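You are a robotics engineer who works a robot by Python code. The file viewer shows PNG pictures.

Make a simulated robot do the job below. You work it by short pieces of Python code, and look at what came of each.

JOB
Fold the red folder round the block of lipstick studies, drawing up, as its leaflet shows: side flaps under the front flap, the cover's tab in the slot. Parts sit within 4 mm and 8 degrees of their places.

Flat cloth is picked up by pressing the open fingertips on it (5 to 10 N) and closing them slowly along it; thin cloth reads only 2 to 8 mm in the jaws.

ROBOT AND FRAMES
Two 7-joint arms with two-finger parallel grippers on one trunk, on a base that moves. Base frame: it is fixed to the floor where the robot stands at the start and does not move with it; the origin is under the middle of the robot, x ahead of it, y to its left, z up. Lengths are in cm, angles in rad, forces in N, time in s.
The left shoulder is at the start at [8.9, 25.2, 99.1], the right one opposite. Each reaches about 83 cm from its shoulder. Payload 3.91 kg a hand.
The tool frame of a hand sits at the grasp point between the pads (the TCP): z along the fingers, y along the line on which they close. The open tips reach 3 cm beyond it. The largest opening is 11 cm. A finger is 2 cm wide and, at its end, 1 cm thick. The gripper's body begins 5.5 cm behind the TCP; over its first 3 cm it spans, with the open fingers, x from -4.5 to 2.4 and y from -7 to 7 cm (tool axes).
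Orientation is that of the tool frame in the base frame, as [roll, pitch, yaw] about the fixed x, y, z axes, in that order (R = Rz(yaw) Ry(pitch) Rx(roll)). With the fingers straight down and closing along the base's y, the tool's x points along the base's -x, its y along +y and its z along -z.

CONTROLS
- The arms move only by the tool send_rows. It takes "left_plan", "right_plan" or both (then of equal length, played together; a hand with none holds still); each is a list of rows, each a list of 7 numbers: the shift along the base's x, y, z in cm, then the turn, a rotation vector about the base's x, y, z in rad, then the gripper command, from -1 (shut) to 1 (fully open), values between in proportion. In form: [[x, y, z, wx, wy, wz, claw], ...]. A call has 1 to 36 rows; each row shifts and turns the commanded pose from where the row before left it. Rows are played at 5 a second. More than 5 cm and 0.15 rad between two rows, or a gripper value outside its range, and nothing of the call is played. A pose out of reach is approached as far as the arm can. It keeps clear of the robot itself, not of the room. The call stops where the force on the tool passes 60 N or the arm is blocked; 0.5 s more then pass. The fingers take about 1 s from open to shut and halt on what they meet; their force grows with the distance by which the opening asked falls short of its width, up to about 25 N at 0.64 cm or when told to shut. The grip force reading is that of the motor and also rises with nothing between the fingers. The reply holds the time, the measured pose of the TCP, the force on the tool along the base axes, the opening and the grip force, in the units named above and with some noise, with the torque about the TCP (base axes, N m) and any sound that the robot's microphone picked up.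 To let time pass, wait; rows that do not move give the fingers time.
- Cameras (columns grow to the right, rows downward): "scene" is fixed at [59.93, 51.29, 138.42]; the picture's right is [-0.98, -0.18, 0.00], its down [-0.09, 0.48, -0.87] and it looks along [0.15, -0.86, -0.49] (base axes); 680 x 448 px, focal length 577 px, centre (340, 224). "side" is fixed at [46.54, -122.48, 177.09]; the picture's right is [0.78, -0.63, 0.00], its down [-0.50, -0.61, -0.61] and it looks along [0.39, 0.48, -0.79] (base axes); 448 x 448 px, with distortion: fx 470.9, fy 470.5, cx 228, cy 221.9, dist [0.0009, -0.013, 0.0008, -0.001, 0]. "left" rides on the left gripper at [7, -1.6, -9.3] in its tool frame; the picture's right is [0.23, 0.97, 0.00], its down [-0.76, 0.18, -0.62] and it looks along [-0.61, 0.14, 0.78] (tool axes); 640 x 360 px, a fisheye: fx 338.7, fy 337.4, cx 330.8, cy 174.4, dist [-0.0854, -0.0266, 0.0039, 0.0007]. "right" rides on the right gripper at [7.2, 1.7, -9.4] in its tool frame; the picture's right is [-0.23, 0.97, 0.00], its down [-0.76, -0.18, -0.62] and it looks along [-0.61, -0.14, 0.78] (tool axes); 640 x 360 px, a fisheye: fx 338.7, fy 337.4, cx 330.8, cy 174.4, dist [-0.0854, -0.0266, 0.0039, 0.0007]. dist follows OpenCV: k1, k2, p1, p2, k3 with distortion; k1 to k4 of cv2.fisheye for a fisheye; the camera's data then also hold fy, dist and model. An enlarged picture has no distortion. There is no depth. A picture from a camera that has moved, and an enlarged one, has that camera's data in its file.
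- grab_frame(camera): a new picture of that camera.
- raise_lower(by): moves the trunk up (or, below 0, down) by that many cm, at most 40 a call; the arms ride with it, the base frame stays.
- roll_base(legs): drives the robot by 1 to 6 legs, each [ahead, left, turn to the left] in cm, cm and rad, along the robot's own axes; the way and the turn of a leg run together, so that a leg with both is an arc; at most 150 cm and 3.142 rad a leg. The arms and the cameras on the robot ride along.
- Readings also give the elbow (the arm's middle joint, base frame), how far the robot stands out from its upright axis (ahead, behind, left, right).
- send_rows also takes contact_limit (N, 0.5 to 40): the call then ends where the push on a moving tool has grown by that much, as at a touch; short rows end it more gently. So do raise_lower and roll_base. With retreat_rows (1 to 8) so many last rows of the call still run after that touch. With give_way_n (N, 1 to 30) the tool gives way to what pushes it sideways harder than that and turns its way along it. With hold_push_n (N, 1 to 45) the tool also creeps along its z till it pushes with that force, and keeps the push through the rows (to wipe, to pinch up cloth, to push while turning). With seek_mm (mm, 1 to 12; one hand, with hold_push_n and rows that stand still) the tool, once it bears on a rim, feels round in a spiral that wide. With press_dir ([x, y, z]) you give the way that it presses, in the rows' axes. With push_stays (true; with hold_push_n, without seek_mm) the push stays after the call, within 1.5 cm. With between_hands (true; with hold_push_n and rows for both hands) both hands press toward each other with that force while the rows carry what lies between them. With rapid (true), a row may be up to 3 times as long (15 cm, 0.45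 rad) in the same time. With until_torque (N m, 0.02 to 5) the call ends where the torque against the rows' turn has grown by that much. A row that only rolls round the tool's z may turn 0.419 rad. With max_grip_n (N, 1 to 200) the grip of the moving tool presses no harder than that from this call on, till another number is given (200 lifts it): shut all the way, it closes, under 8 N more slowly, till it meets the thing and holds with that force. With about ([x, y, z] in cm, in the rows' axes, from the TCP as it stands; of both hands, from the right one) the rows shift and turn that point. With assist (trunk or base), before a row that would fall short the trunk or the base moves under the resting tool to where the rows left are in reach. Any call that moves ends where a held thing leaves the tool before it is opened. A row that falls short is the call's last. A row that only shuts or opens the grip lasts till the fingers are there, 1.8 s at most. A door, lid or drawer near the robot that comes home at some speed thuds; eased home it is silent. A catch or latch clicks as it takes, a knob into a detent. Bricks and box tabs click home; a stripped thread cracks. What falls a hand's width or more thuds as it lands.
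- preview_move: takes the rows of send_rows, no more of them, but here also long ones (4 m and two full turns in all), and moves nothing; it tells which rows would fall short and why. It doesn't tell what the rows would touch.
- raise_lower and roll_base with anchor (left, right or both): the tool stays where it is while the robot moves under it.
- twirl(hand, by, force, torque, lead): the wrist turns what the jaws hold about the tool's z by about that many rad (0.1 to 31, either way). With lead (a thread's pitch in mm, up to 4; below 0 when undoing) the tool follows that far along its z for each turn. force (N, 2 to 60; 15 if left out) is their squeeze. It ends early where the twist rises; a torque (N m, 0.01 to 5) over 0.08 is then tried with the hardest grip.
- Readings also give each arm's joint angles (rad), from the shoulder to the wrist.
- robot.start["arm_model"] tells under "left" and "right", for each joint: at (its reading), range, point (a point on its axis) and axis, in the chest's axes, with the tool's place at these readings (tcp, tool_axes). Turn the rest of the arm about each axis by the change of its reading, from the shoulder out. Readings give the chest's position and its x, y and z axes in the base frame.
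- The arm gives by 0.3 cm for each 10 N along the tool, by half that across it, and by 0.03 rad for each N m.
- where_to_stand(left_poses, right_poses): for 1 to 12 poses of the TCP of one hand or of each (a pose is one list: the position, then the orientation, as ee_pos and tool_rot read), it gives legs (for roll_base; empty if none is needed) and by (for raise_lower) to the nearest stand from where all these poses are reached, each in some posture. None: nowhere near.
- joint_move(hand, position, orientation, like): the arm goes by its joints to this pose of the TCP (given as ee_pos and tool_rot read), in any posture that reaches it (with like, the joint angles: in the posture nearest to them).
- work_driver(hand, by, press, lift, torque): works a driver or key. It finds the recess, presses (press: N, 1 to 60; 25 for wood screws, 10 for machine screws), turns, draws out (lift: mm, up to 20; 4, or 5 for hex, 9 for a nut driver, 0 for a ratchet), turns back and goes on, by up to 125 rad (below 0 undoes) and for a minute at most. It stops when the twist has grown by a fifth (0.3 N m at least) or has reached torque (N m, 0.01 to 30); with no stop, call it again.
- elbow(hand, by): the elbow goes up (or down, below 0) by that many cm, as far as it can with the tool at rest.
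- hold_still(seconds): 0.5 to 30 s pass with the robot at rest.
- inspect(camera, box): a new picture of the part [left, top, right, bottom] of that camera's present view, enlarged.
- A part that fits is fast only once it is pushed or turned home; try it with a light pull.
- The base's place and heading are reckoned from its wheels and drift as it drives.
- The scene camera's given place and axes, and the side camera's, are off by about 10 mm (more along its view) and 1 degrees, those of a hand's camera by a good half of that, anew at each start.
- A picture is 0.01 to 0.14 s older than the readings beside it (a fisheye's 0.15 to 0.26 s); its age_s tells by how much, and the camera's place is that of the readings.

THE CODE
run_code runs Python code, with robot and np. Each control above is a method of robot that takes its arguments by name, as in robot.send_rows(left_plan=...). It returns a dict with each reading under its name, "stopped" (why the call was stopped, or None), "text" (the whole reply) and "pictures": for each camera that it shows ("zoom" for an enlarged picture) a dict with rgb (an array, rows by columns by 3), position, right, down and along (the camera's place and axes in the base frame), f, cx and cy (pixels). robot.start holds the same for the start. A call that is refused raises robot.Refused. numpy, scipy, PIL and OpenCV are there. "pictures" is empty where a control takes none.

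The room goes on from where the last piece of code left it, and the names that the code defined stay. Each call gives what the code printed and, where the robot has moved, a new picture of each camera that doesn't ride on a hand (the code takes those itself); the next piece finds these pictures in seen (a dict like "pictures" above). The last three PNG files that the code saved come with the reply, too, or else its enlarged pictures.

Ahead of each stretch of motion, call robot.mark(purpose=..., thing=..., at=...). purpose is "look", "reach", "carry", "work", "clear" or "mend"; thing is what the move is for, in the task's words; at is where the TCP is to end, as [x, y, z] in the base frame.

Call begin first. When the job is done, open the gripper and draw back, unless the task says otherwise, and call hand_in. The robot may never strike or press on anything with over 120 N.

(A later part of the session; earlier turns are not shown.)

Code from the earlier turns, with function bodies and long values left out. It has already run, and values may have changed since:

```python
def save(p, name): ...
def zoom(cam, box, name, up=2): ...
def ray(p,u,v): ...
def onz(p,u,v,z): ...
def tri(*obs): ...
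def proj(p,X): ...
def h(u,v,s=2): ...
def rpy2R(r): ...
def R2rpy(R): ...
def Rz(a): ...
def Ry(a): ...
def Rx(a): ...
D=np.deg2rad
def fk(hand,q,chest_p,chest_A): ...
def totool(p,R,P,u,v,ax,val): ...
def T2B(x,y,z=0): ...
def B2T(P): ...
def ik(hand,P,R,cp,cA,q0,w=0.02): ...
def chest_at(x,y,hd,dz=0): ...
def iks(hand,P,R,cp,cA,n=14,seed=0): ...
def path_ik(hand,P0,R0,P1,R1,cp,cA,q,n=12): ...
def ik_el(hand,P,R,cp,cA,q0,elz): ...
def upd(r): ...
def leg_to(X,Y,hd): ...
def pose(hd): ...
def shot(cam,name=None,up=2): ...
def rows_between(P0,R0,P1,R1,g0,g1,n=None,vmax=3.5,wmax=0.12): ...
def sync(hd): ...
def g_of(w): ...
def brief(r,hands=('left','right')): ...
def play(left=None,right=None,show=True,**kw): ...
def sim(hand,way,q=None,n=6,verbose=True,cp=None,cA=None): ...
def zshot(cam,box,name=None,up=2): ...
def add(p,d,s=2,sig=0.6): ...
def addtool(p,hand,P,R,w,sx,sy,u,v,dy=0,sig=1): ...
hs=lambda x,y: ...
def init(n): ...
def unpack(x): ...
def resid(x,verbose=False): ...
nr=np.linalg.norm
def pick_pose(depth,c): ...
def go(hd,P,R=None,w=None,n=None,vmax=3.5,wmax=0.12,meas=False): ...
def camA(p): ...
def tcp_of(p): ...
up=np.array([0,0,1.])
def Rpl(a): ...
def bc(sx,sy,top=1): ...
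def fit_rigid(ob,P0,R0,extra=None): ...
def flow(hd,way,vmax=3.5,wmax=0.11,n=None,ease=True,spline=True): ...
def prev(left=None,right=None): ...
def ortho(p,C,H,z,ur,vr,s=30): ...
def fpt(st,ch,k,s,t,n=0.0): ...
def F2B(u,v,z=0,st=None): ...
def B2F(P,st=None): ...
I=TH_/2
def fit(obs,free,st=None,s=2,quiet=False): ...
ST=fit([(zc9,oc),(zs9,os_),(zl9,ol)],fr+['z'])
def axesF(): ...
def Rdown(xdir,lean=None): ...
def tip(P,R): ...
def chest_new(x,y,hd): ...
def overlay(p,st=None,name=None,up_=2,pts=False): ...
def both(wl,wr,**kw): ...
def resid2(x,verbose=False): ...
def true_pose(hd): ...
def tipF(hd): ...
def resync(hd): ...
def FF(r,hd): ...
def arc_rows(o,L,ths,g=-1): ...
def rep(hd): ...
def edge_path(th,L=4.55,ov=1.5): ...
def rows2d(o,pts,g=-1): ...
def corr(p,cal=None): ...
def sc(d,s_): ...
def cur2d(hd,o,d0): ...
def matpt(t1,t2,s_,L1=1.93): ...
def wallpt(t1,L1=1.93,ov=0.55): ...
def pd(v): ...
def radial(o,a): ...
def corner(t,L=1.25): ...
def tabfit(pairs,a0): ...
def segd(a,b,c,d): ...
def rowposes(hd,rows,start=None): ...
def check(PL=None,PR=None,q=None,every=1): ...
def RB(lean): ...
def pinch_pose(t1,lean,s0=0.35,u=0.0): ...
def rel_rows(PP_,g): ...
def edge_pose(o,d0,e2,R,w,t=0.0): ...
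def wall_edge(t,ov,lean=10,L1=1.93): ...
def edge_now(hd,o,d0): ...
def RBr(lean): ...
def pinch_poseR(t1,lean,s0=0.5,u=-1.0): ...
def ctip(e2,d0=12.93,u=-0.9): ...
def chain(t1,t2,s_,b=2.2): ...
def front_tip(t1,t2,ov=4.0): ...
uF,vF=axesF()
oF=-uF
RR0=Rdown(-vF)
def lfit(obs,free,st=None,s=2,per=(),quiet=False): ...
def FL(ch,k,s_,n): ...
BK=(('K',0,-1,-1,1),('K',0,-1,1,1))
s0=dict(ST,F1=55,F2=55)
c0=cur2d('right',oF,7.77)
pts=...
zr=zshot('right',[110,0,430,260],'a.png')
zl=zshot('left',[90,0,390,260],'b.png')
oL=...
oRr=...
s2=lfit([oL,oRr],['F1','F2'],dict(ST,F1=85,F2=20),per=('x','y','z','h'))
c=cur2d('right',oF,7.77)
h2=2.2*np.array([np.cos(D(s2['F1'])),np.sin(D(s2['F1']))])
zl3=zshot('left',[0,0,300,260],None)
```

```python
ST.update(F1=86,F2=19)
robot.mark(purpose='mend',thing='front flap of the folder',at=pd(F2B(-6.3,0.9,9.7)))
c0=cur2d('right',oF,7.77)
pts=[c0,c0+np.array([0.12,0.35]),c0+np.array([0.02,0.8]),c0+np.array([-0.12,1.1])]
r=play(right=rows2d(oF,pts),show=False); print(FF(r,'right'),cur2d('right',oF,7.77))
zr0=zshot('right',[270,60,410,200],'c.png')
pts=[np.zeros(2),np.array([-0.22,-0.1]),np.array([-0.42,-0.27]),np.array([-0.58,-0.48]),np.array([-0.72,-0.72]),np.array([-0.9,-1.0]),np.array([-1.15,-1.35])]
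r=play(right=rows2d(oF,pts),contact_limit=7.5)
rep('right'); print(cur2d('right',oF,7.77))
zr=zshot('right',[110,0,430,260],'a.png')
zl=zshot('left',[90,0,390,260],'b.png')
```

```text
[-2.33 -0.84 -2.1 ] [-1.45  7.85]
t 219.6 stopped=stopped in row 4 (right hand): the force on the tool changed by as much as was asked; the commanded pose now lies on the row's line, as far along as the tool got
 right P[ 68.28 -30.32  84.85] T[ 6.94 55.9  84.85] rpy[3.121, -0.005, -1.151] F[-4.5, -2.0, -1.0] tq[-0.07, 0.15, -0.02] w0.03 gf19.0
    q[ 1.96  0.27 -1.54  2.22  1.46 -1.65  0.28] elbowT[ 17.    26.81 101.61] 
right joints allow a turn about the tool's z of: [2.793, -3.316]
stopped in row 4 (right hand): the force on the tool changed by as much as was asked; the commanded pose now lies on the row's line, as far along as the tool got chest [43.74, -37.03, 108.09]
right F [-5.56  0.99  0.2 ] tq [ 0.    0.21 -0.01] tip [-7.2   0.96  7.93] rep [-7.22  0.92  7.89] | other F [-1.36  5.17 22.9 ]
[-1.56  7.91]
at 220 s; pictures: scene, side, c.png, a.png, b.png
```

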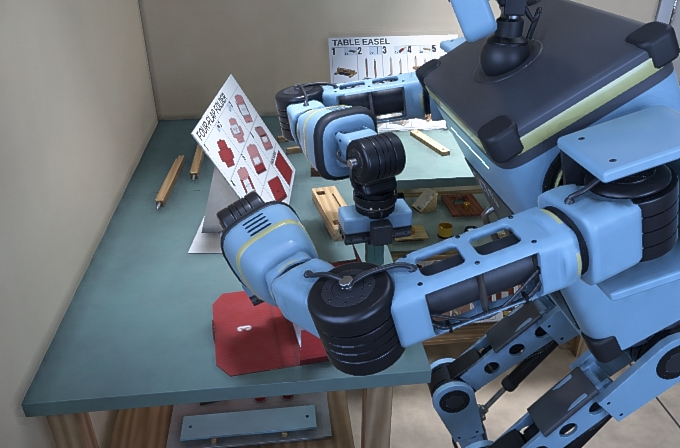

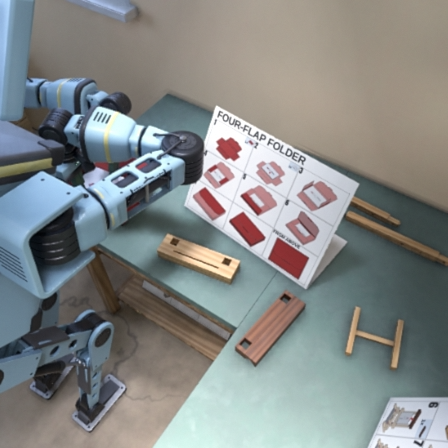

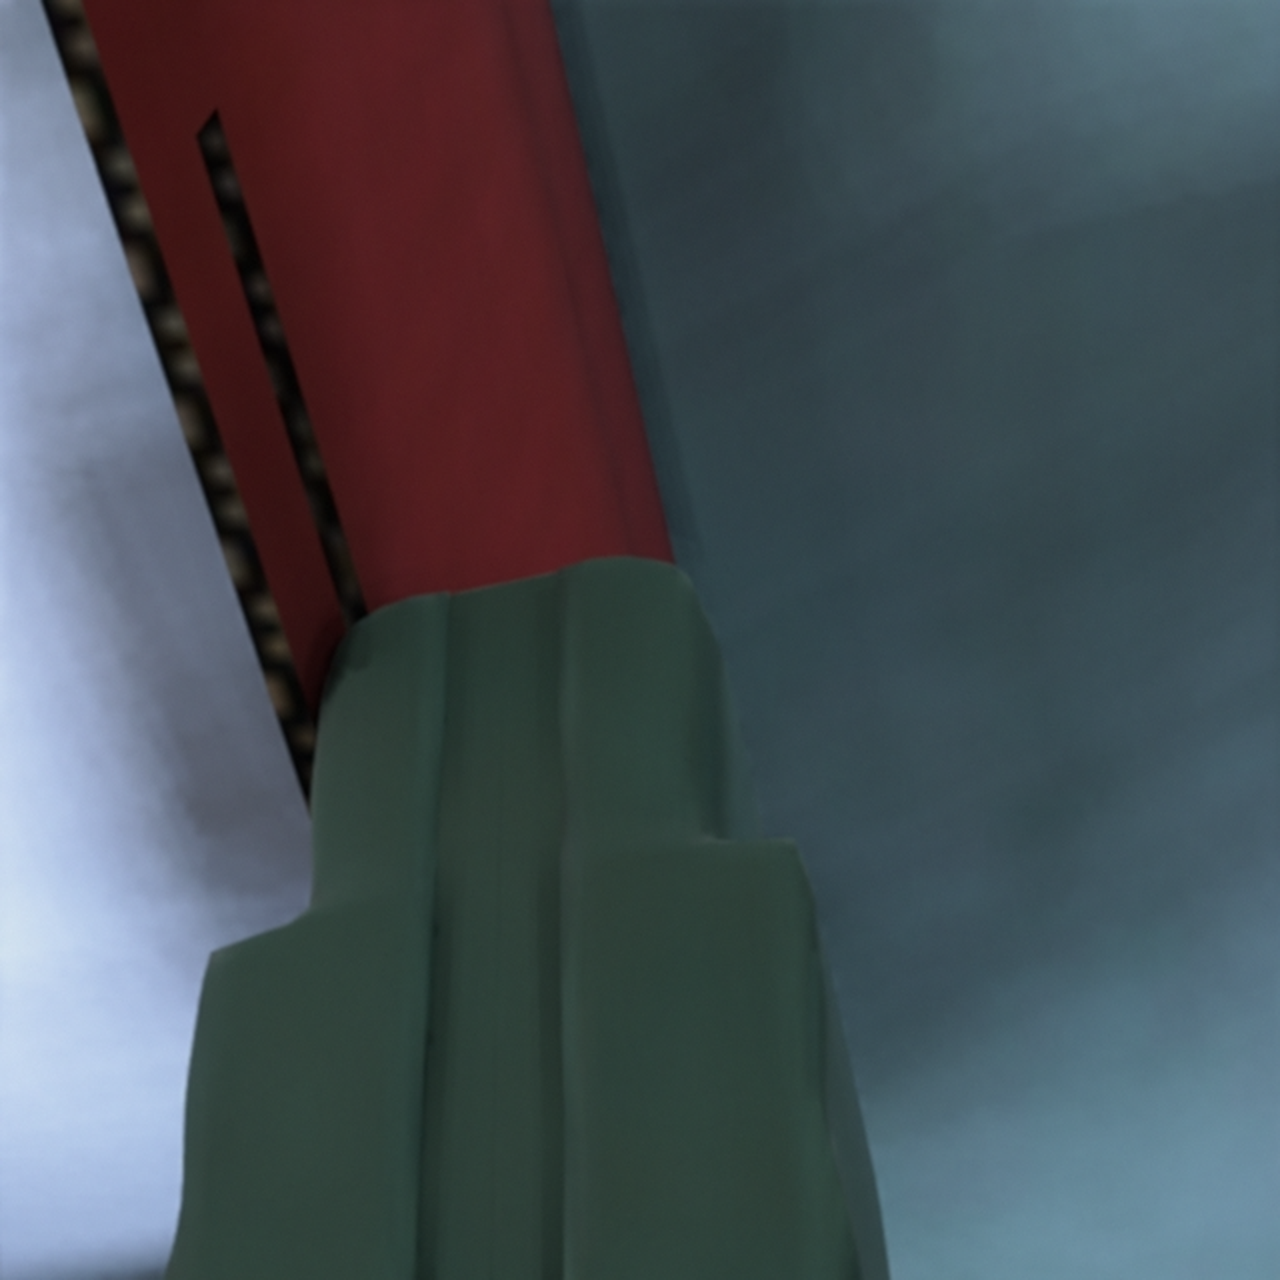

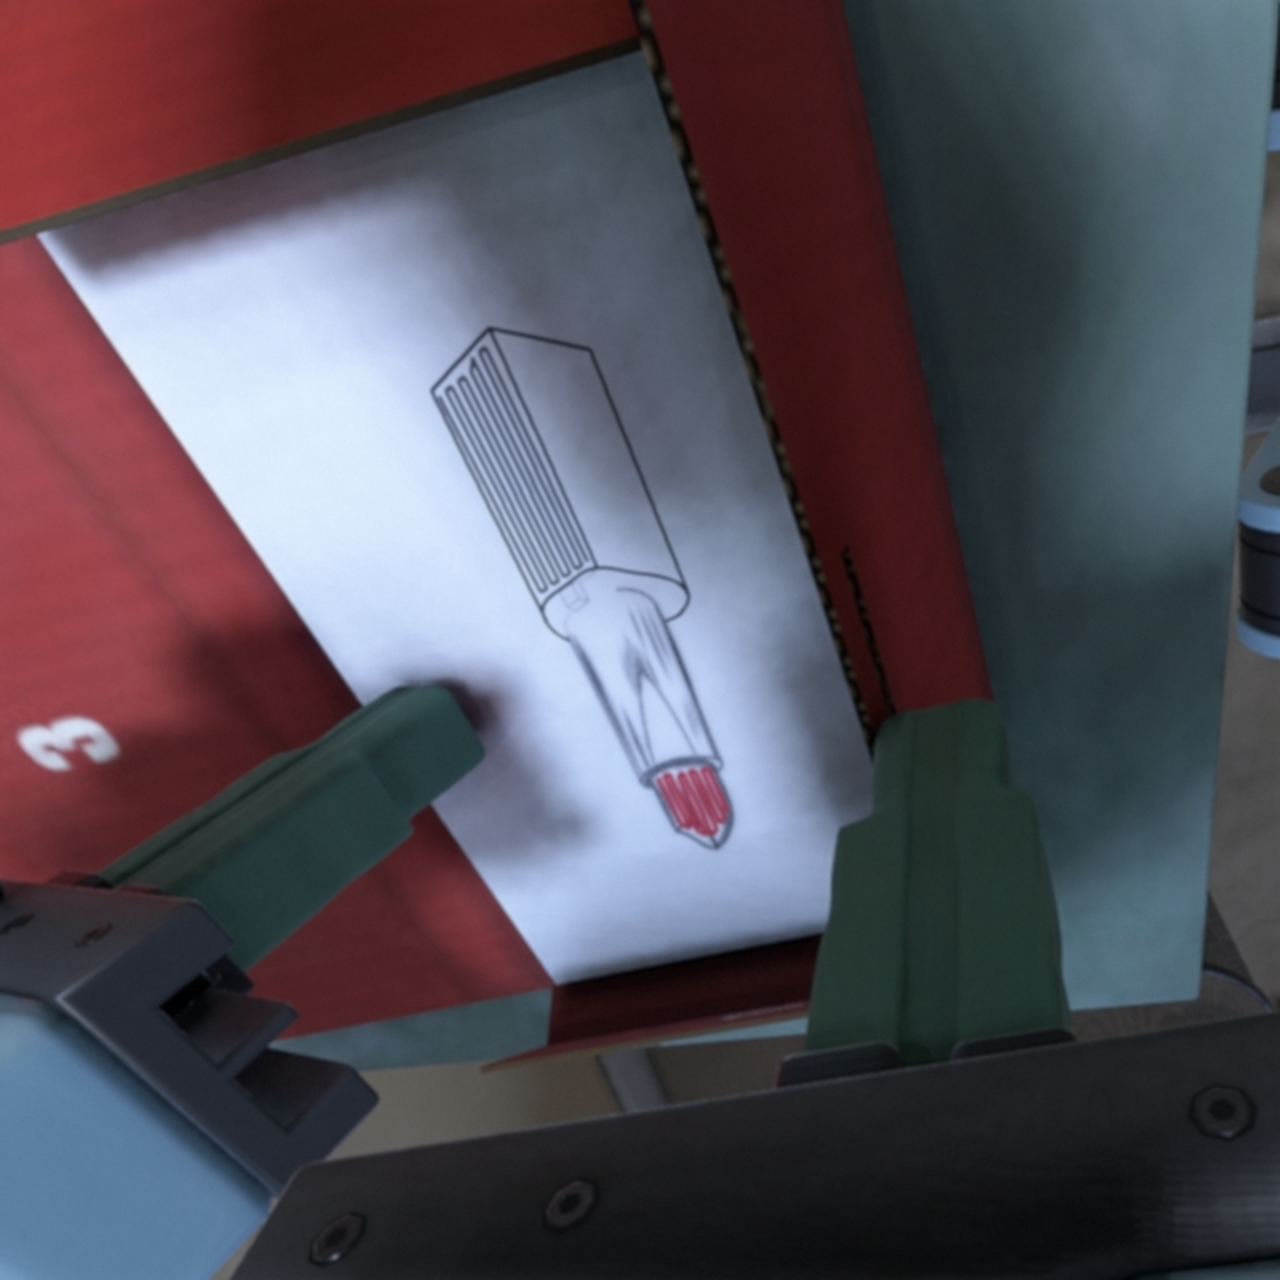

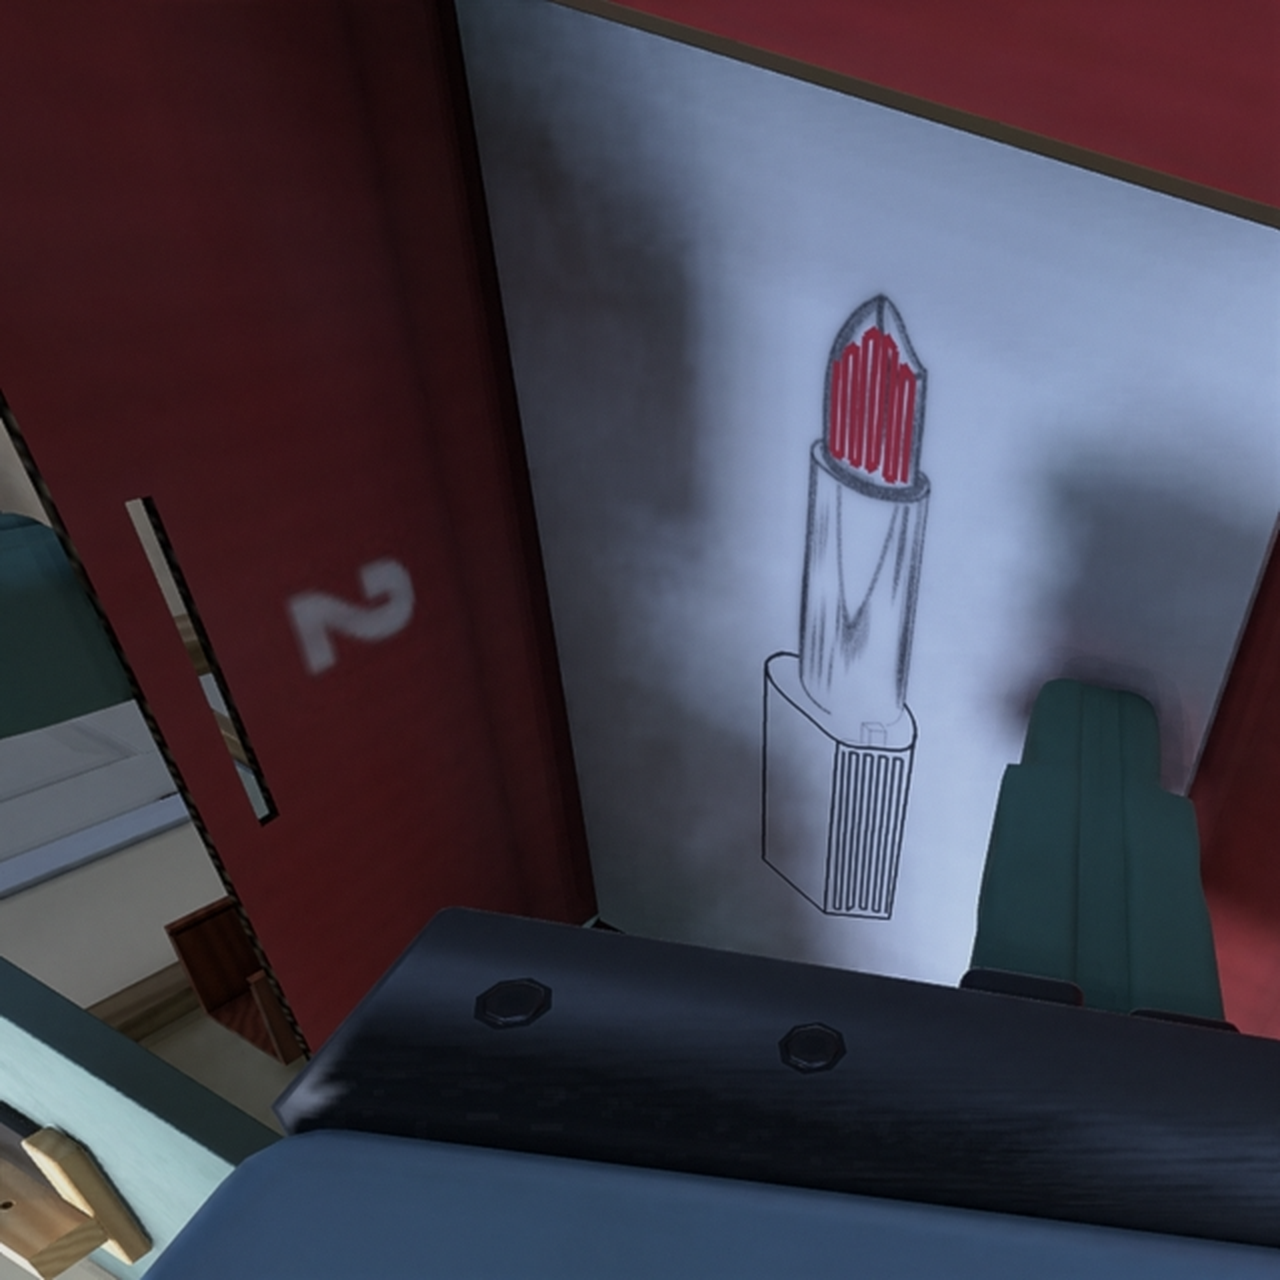

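```python
def fpose(x,z,R=None,v=0.9): 
    R=RR0 if R is None else R
    return tip(F2B(-7.77-x,v,z),R)
resync('right')
way=[(fpose(1.5,8.0),RR0,0),(fpose(3.6,7.6),RR0,0),(fpose(4.9,7.9),RR0,0.6),(fpose(4.4,8.0),RR0,4.5)]
rows=flow('right',way,vmax=1.3); print(prev(right=rows))
robot.mark(purpose='mend',thing='front flap of the folder',at=pd(way[-1][0]))
r=play(right=rows)
rep('right')
zr=zshot('right',[110,0,430,260],'a.png')
zl=zshot('left',[60,30,300,230],'b.png')
```

```text
every row is in reach
t 222.4 stopped=None
 right P[ 63.92 -32.47  84.98] T[ 2.14 55.12 84.98] rpy[-3.131, 0.0, -1.167] F[-0.1, 0.0, 0.7] tq[0.0, -0.01, 0.03] w4.51 gf0.1
    q[ 1.95  0.22 -1.56  2.36  1.42 -1.68  0.49] elbowT[ 16.97  28.42 100.93] 
right joints allow a turn about the tool's z of: [2.443, -3.491] chest [43.76, -37.01, 108.1]
right F [-0.69  1.17  0.9 ] tq [ 0.01 -0.04 -0.02] tip [-11.92   0.76   7.86] rep [-11.93   0.7    7.92] | other F [-2.32  4.71 22.1 ]
at 223 s; pictures: scene, side, a.png, b.png
```

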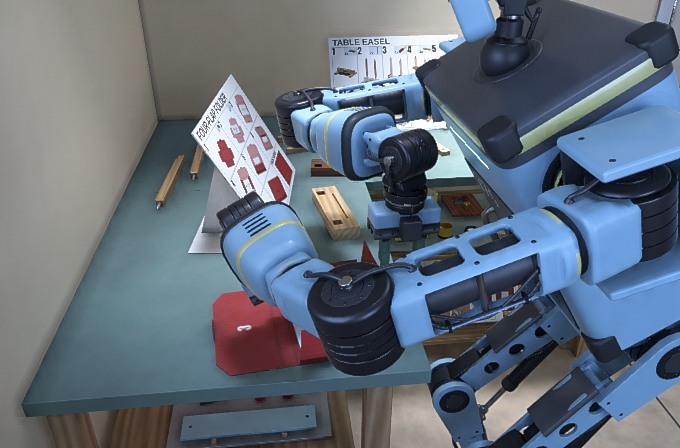

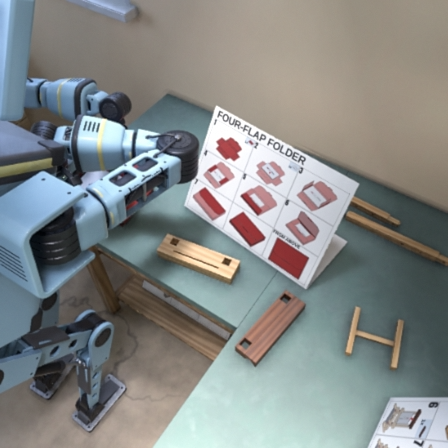

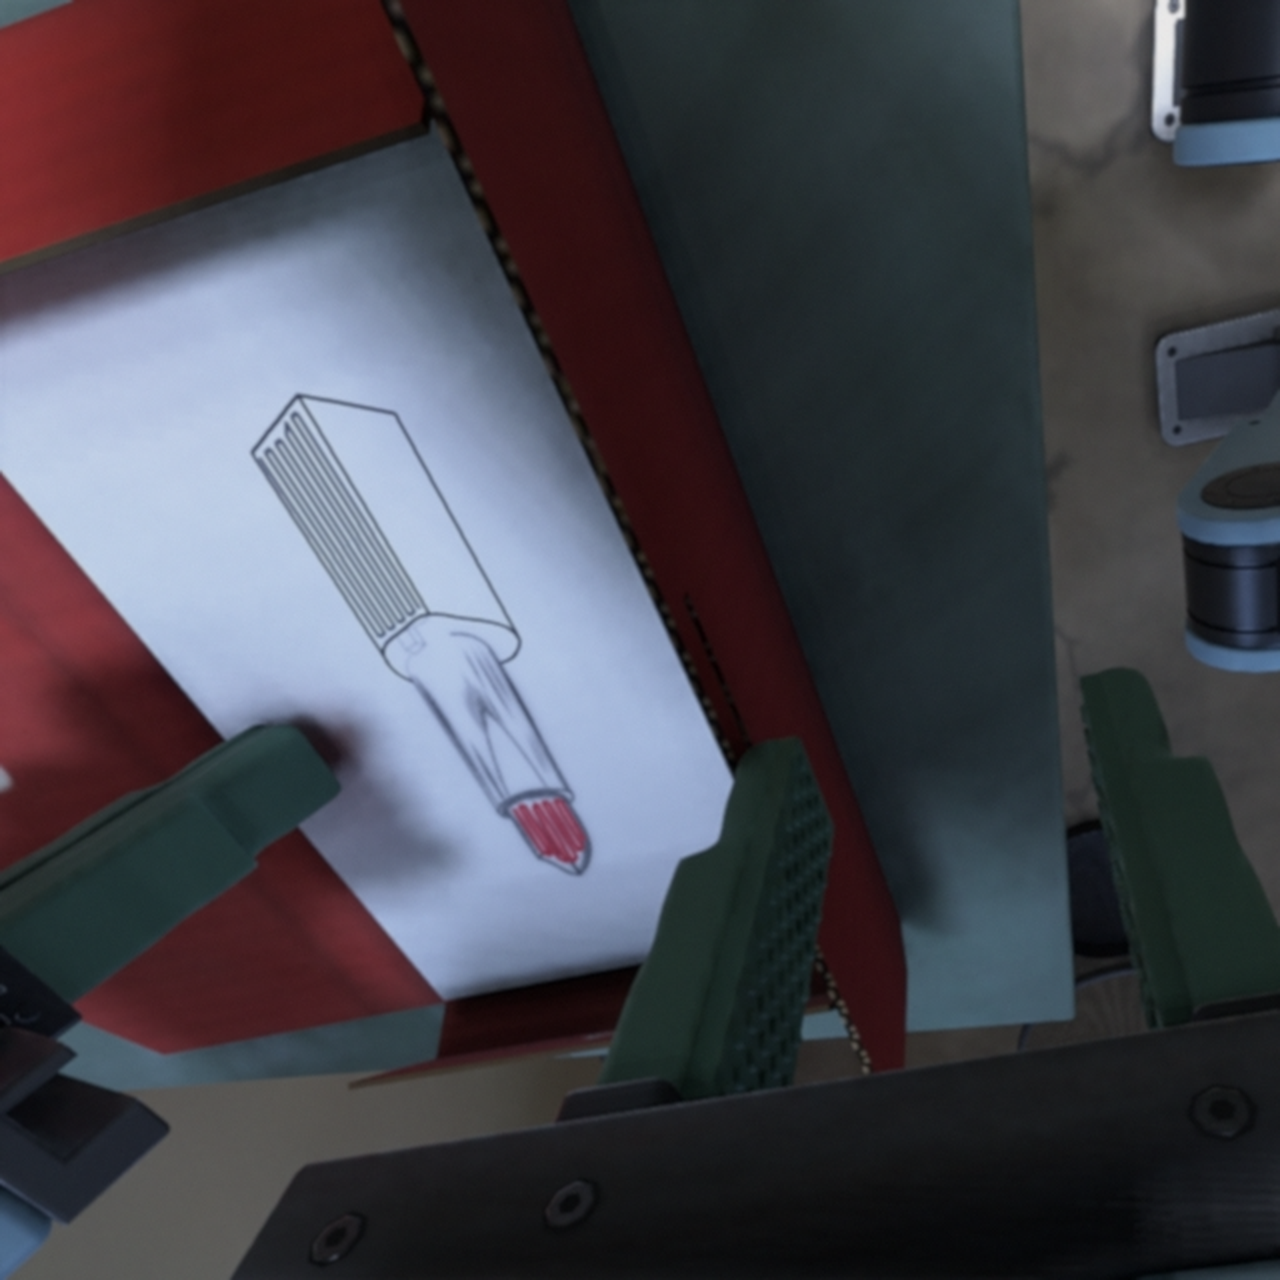

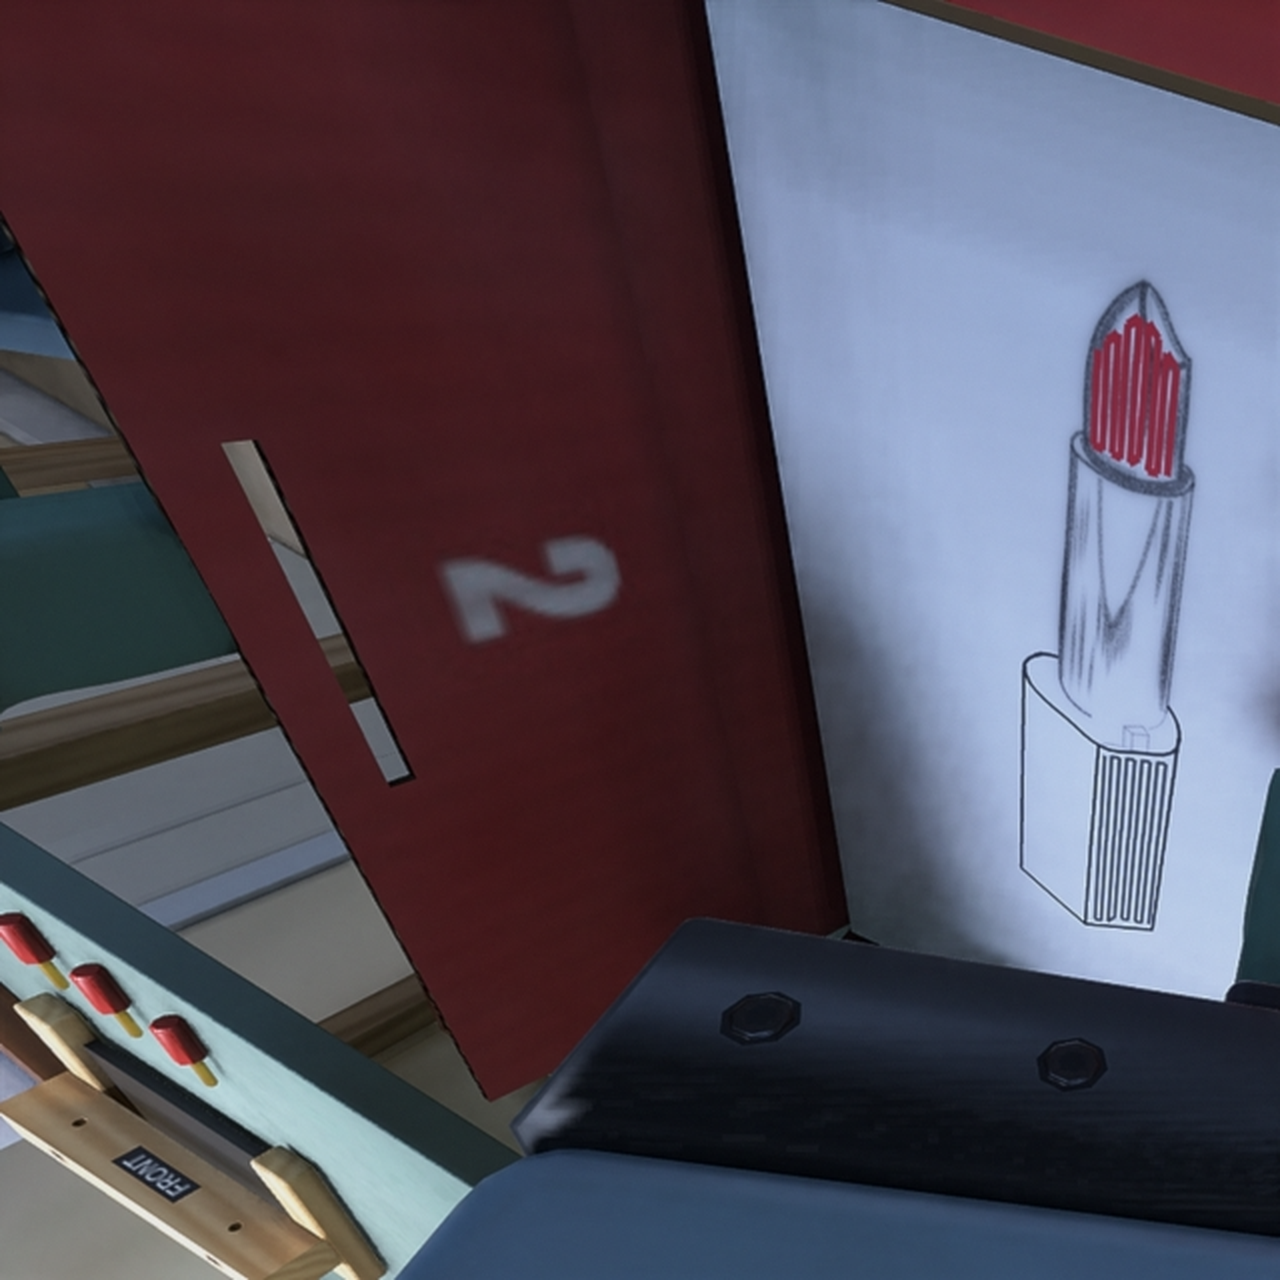

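```python
g45=g_of(4.5)
r=play(right=[list(up*0.45+oF*0.1)+[0,0,0,g45],list(up*0.5)+[0,0,0,g45]])
rep('right')
zr=zshot('right',[110,0,430,260],'a.png')
zl=zshot('left',[60,30,300,230],'b.png')
```

```text
t 223.5 stopped=None
 right P[ 63.78 -32.43  85.81] T[ 2.02 55.19 85.81] rpy[-3.131, 0.002, -1.167] F[-0.2, -0.3, -0.3] tq[-0.01, 0.01, -0.01] w4.51 gf0.2
    q[ 1.96  0.22 -1.54  2.37  1.45 -1.69  0.5 ] elbowT[ 17.05  28.35 101.66] 
right joints allow a turn about the tool's z of: [2.443, -3.491] chest [43.77, -37.01, 108.1]
right F [-0.47 -0.34  0.8 ] tq [-0.03 -0.01  0.  ] tip [-12.     0.84   8.8 ] rep [-12.04   0.78   8.74] | other F [-3.   4.9 22.2]
at 224 s; pictures: scene, side, a.png, b.png
```

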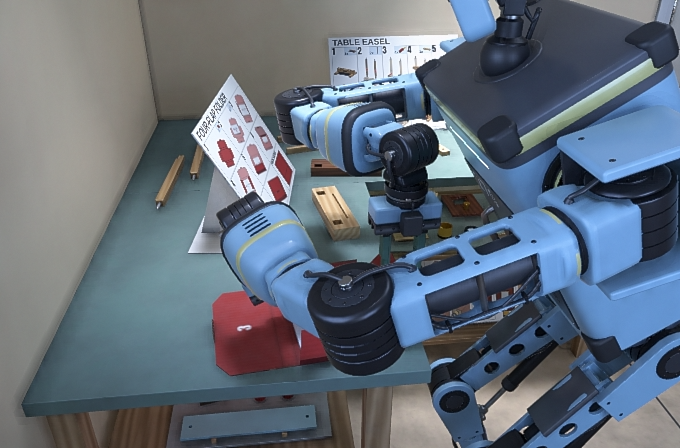

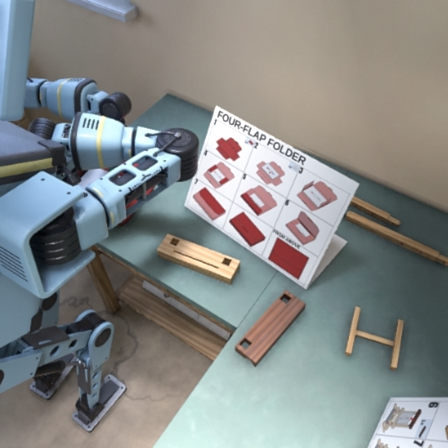

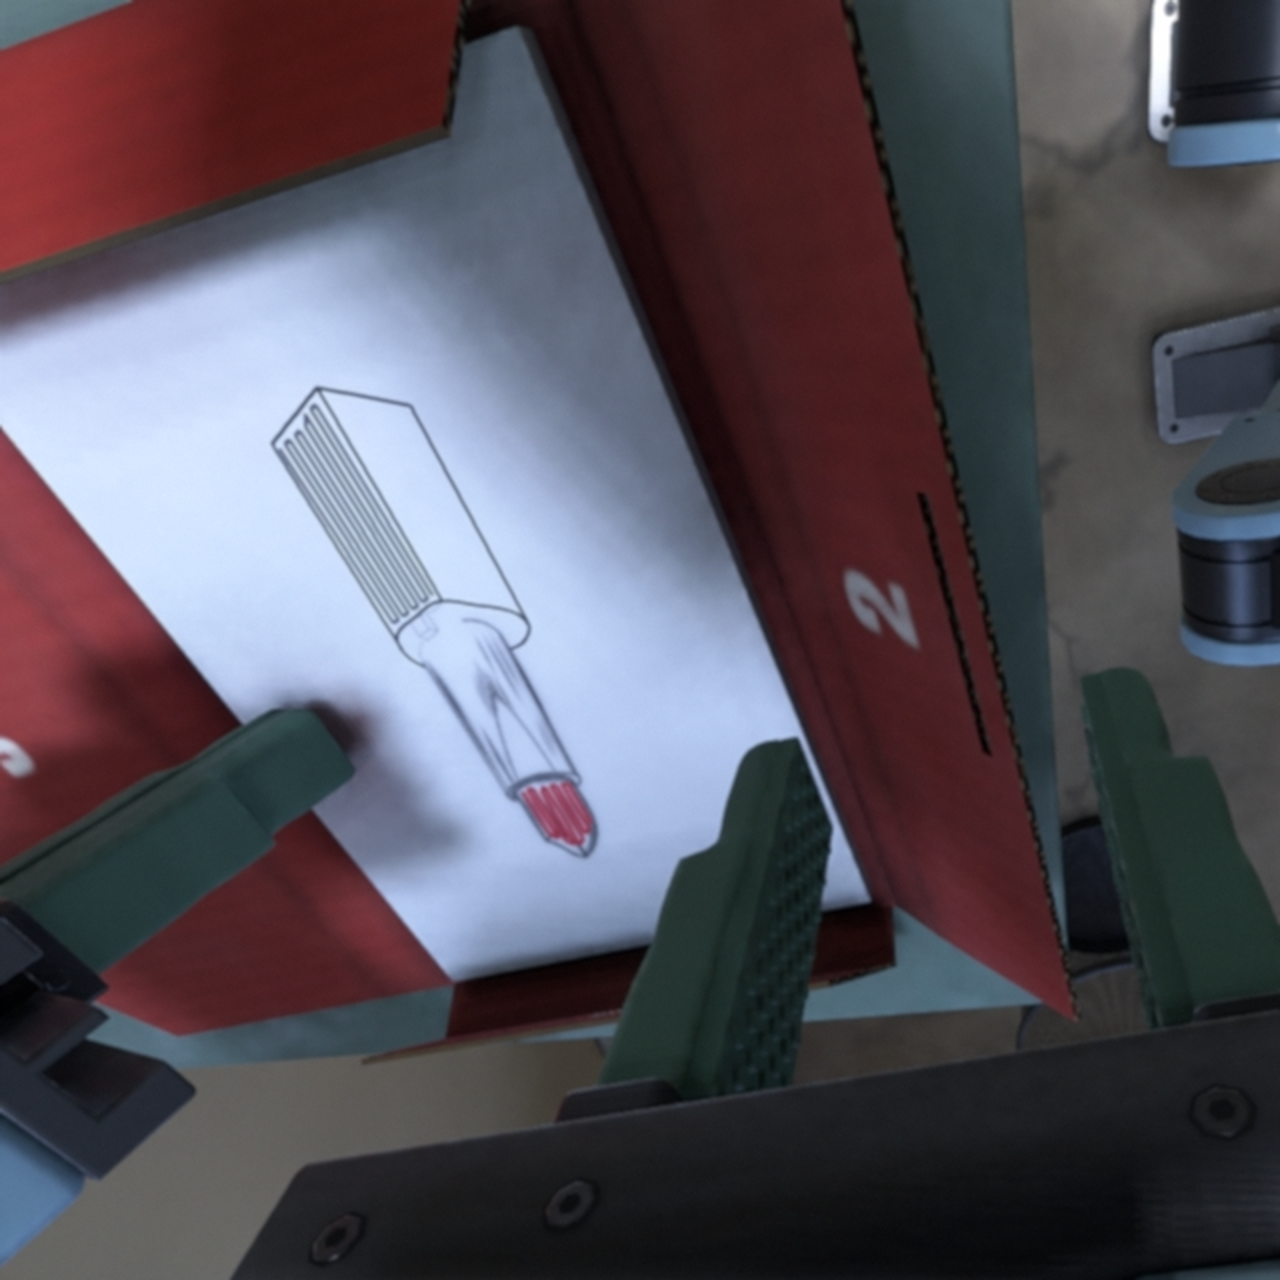

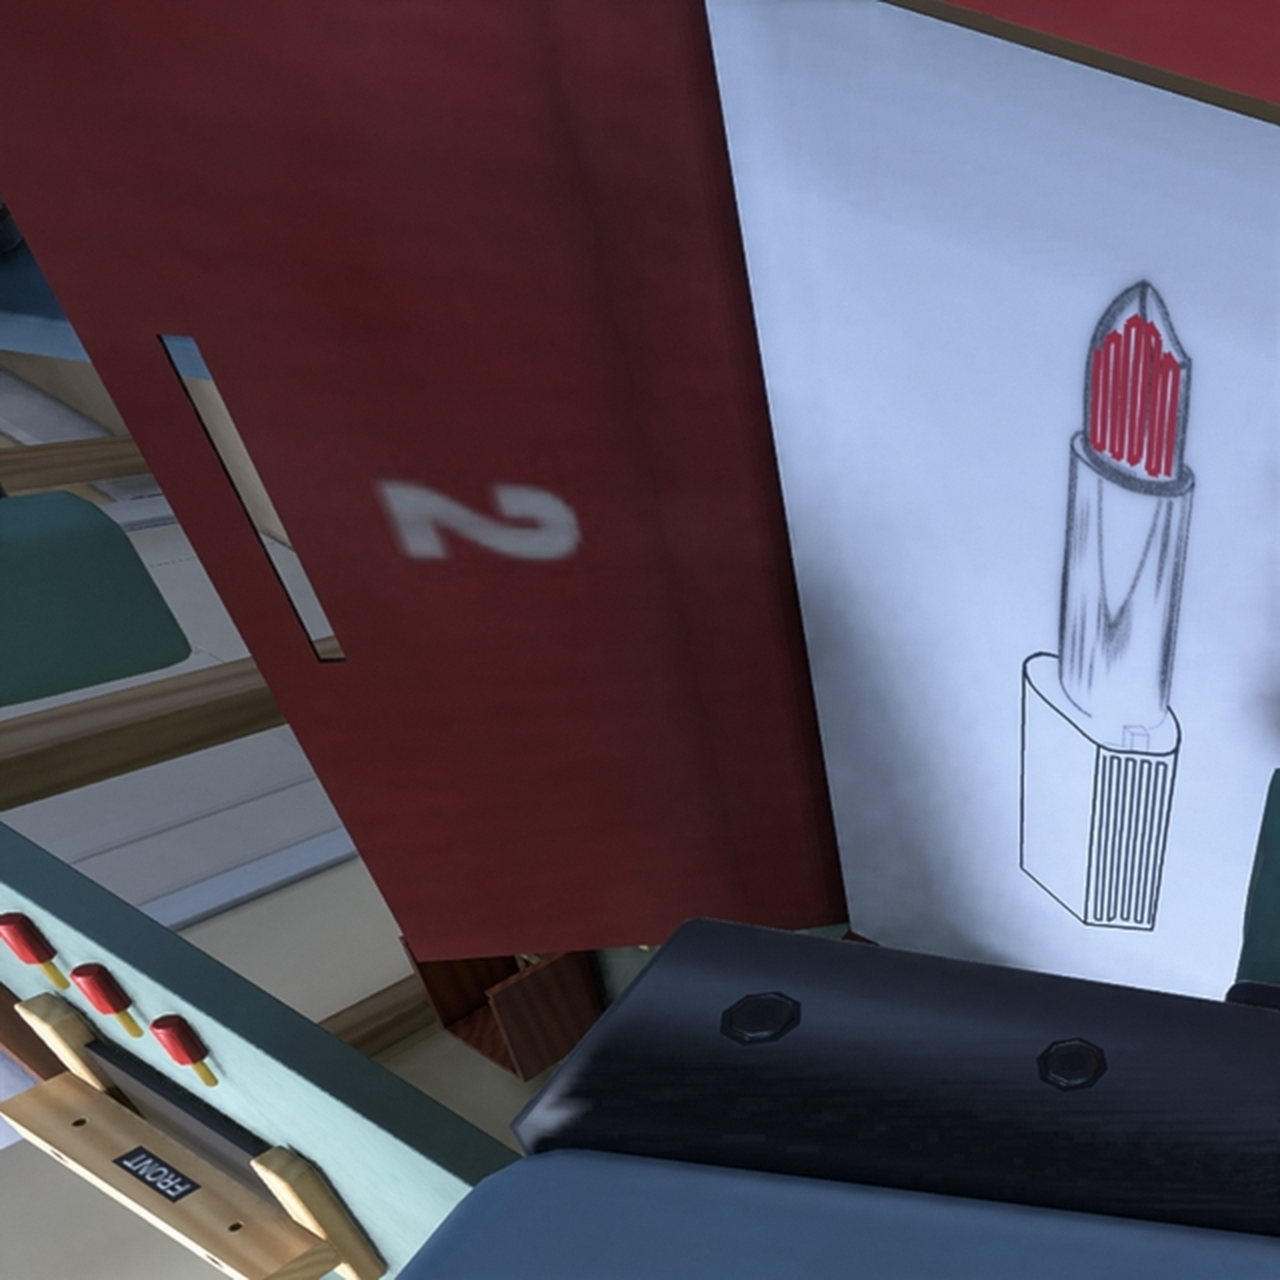

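```python
oL=(zl,{('F',2,5.55,2.62,I):(156,334),('F',2,5.19,2.62,I):(193,336),('F',2,5.19,-2.62,I):(345,661),('F',2,5.55,-2.62,I):(317,662),('F',2,6.33,-9.97,I):(418,962),('K',0,-1,-1,1):(849,931)},[(*FL('F',2,6.33,I),[(5,205),(300,755)]),(*BK,[(707,0),(780,470)])])
oRr=(zr,{('F',2,5.19,-2.62,I):(917,492),('F',2,5.55,2.62,I):(992,757),('F',2,6.33,9.97,I):(1076,1020),('F',1,0,11,I):(889,905),('K',0,1,1,1):(453,981),('K',0,-1,1,1):(872,902),('K',0,-1,-1,1):(519,28),('R',2,4.55,-6.85,-I):(442,126),('R',2,4.55,-6.85,I):(447,137),('L',2,4.55,6.85,I):(364,1060),('L',2,0,-7.58,I):(894,965)},[(*FL('F',2,6.33,I),[(840,0),(1000,700)]),(('K',0,1,-1,1),('K',0,1,1,1),[(0,427),(240,722)]),(*FL('R',2,4.55,-I),[(0,272)])])
s2=lfit([oL,oRr],['F1','F2','R2','L2','bu','bv','bh'],dict(ST,F1=45,F2=10),per=('x','y','z','h'))
print(chain(s2['F1'],s2['F2'],6.33))
s3=lfit([oRr],['x','y','z','h','F1','F2','R2','L2','bu','bv','bh'],s2)
overlay(zr,s3,'a.png');
```

```text
rms 0.89 max 2.8 {'F1': '49.44±5.26', 'F2': '3.89±7.19', 'R2': '61.84±0.58', 'L2': '63.66±0.82', 'bu': '-0.05±0.04', 'bv': '-0.05±0.04', 'bh': '0.70±0.17'}
[5.29 6.69]
rms 1.10 max 2.8 {'x': '75.14±0.03', 'y': '-28.36±0.04', 'z': '74.09±0.05', 'h': '23.49±0.12', 'F1': '48.28±6.58', 'F2': '5.41±8.87', 'R2': '61.72±0.69', 'L2': '63.67±0.84', 'bu': '-0.04±0.05', 'bv': '-0.06±0.05', 'bh': '0.76±0.20'}
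at 224 s; pictures: a.png
```

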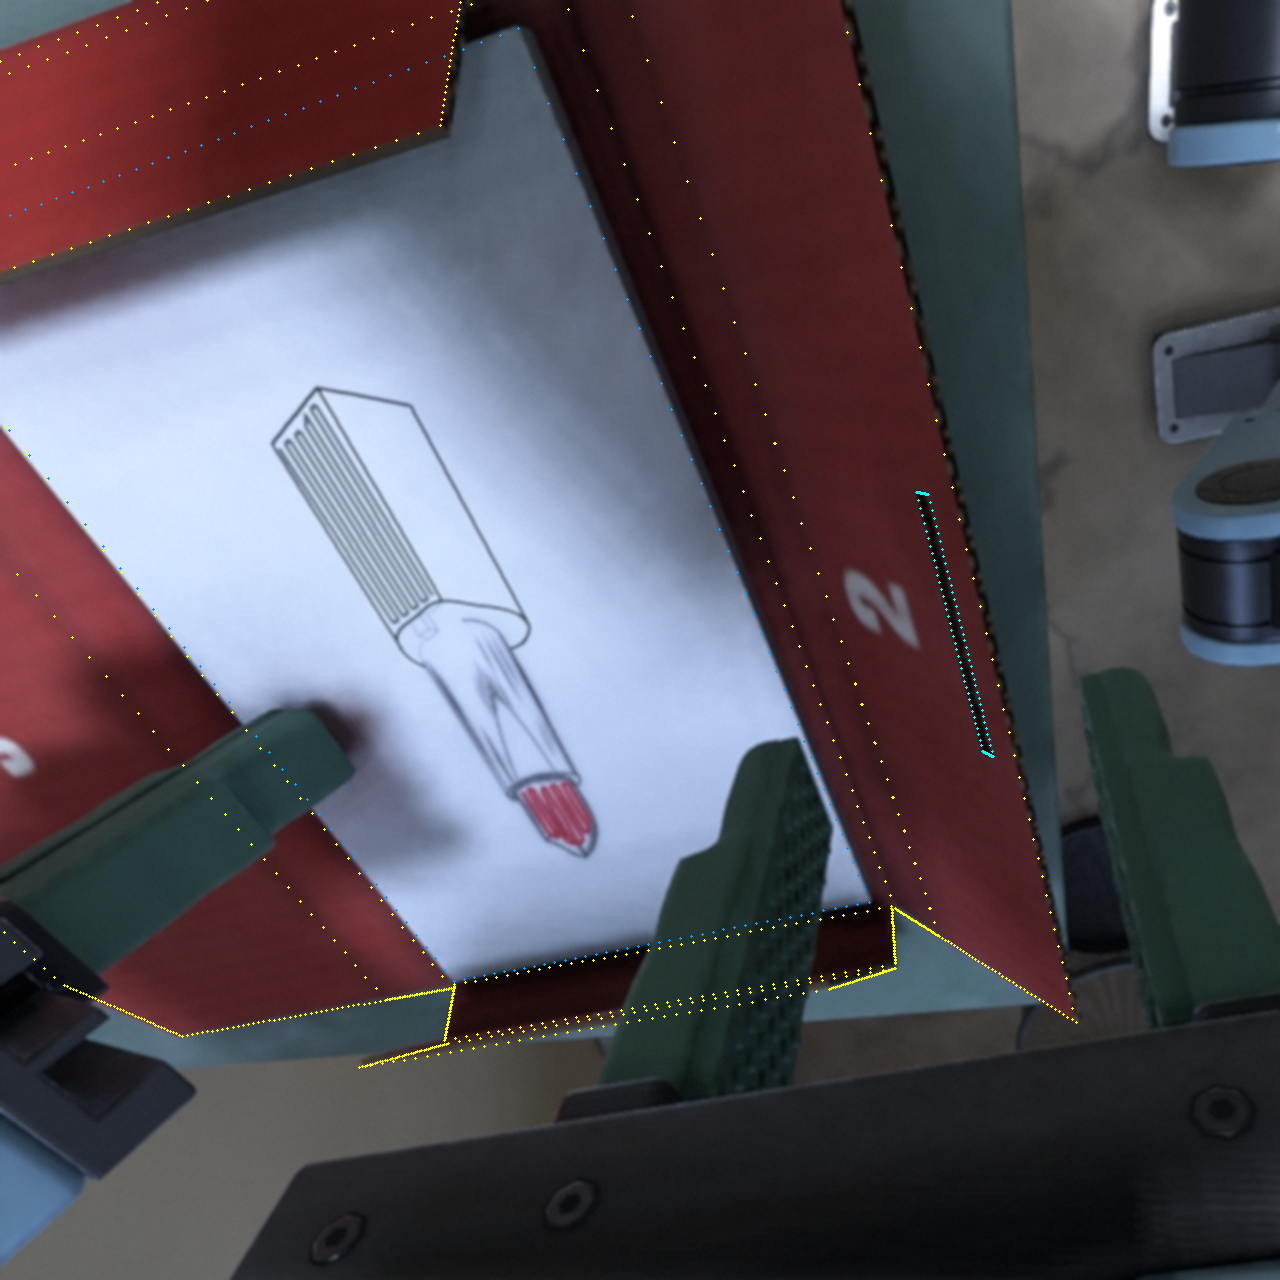

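```python
ST.update(F1=47,F2=6,R2=62,L2=64,bu=-0.05,bv=-0.05,bh=0.7)
def RF(lean): return Rdown(-vF,[(uF,lean)])
def fpinch(t1,lean,s0=4.1,v=0.85):
    R=RF(lean); hg=F2B(-7.77-2.2*np.cos(D(t1)),v,2.2*np.sin(D(t1))); return (hg-R[:,2]*(s0+3),R)
resync('right')
way=[(fpose(4.05,6.5),RR0,4.4),(fpose(2.6,6.2),RR0,3.0),(fpose(1.2,6.2),RR0,1.3),(fpose(0.68,6.2),RR0,0.7)]
r=play(right=flow('right',way,vmax=1.3),contact_limit=8,show=False); print(r['stopped'],FF(r,'right'),tipF('right'))
r=play(right=[[0,0,0,0,0,0,-1]]); print(FF(r,'right'),tipF('right'))
PP_=[fpinch(t,l) for t,l in[(73,0),(67,1),(58,3),(48,5.5),(38,8),(29,10.5),(22,12),(18,13)]]
rows=rel_rows(PP_,-1); print(prev(right=rows)); check(None,PP_[-1:])
r=play(right=rows,contact_limit=10)
rep('right')
zr=zshot('right',[110,0,430,260],'a.png')
zl=zshot('left',[60,30,300,230],'b.png')
```

```text
None [-0.09  0.8   0.2 ] [-8.37  0.91  6.4 ]
t 227.4 stopped=None
 right P[ 67.19 -30.91  83.34] T[ 5.73 55.65 83.34] rpy[-3.138, 0.004, -1.158] F[2.3, 0.7, 0.3] tq[0.03, -0.26, -0.05] w0.11 gf25.0
    q[ 1.93  0.27 -1.58  2.26  1.38 -1.64  0.34] elbowT[ 16.61  26.62 100.52] 
right joints allow a turn about the tool's z of: [2.618, -3.316] chest [43.78, -37.01, 108.09]
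[ 2.39 -0.27  0.3 ] [-8.27  0.77  6.3 ]
every row is in reach
0 wrists 18.0 forearms 17.1 bodies 15.9 L fore-R hand 17.1 R fore-L hand 17.8 {'left': (0, 9), 'right': (np.float64(0.0), np.float64(0.39))} elbL [14. 86. 98.] elbR [16. 26. 98.] wrR [ 10.  56. 100.]
t 229.0 stopped=stopped in row 5 (right hand): the force on the tool changed by as much as was asked; the commanded pose now lies on the row's line, as far along as the tool got
 right P[ 67.15 -30.77  83.05] T[ 5.73 55.8  83.05] rpy[3.04, 0.004, -1.162] F[1.6, 0.5, 0.7] tq[0.14, -0.27, 0.0] w0.11 gf24.9
    q[ 1.9   0.28 -1.56  2.2   1.47 -1.63  0.27] elbowT[16.43 26.31 99.84] 
right joints allow a turn about the tool's z of: [2.793, -3.142]
stopped in row 5 (right hand): the force on the tool changed by as much as was asked; the commanded pose now lies on the row's line, as far along as the tool got chest [43.78, -37.01, 108.09]
right F [ 2.49 -0.53  0.2 ] tq [-0.  -0.3  0. ] tip [-8.59  0.95  5.99] rep [-8.63  0.99  6.02] | other F [-2.88  5.17 22.8 ]
at 229 s; pictures: scene, side, a.png, b.png
```

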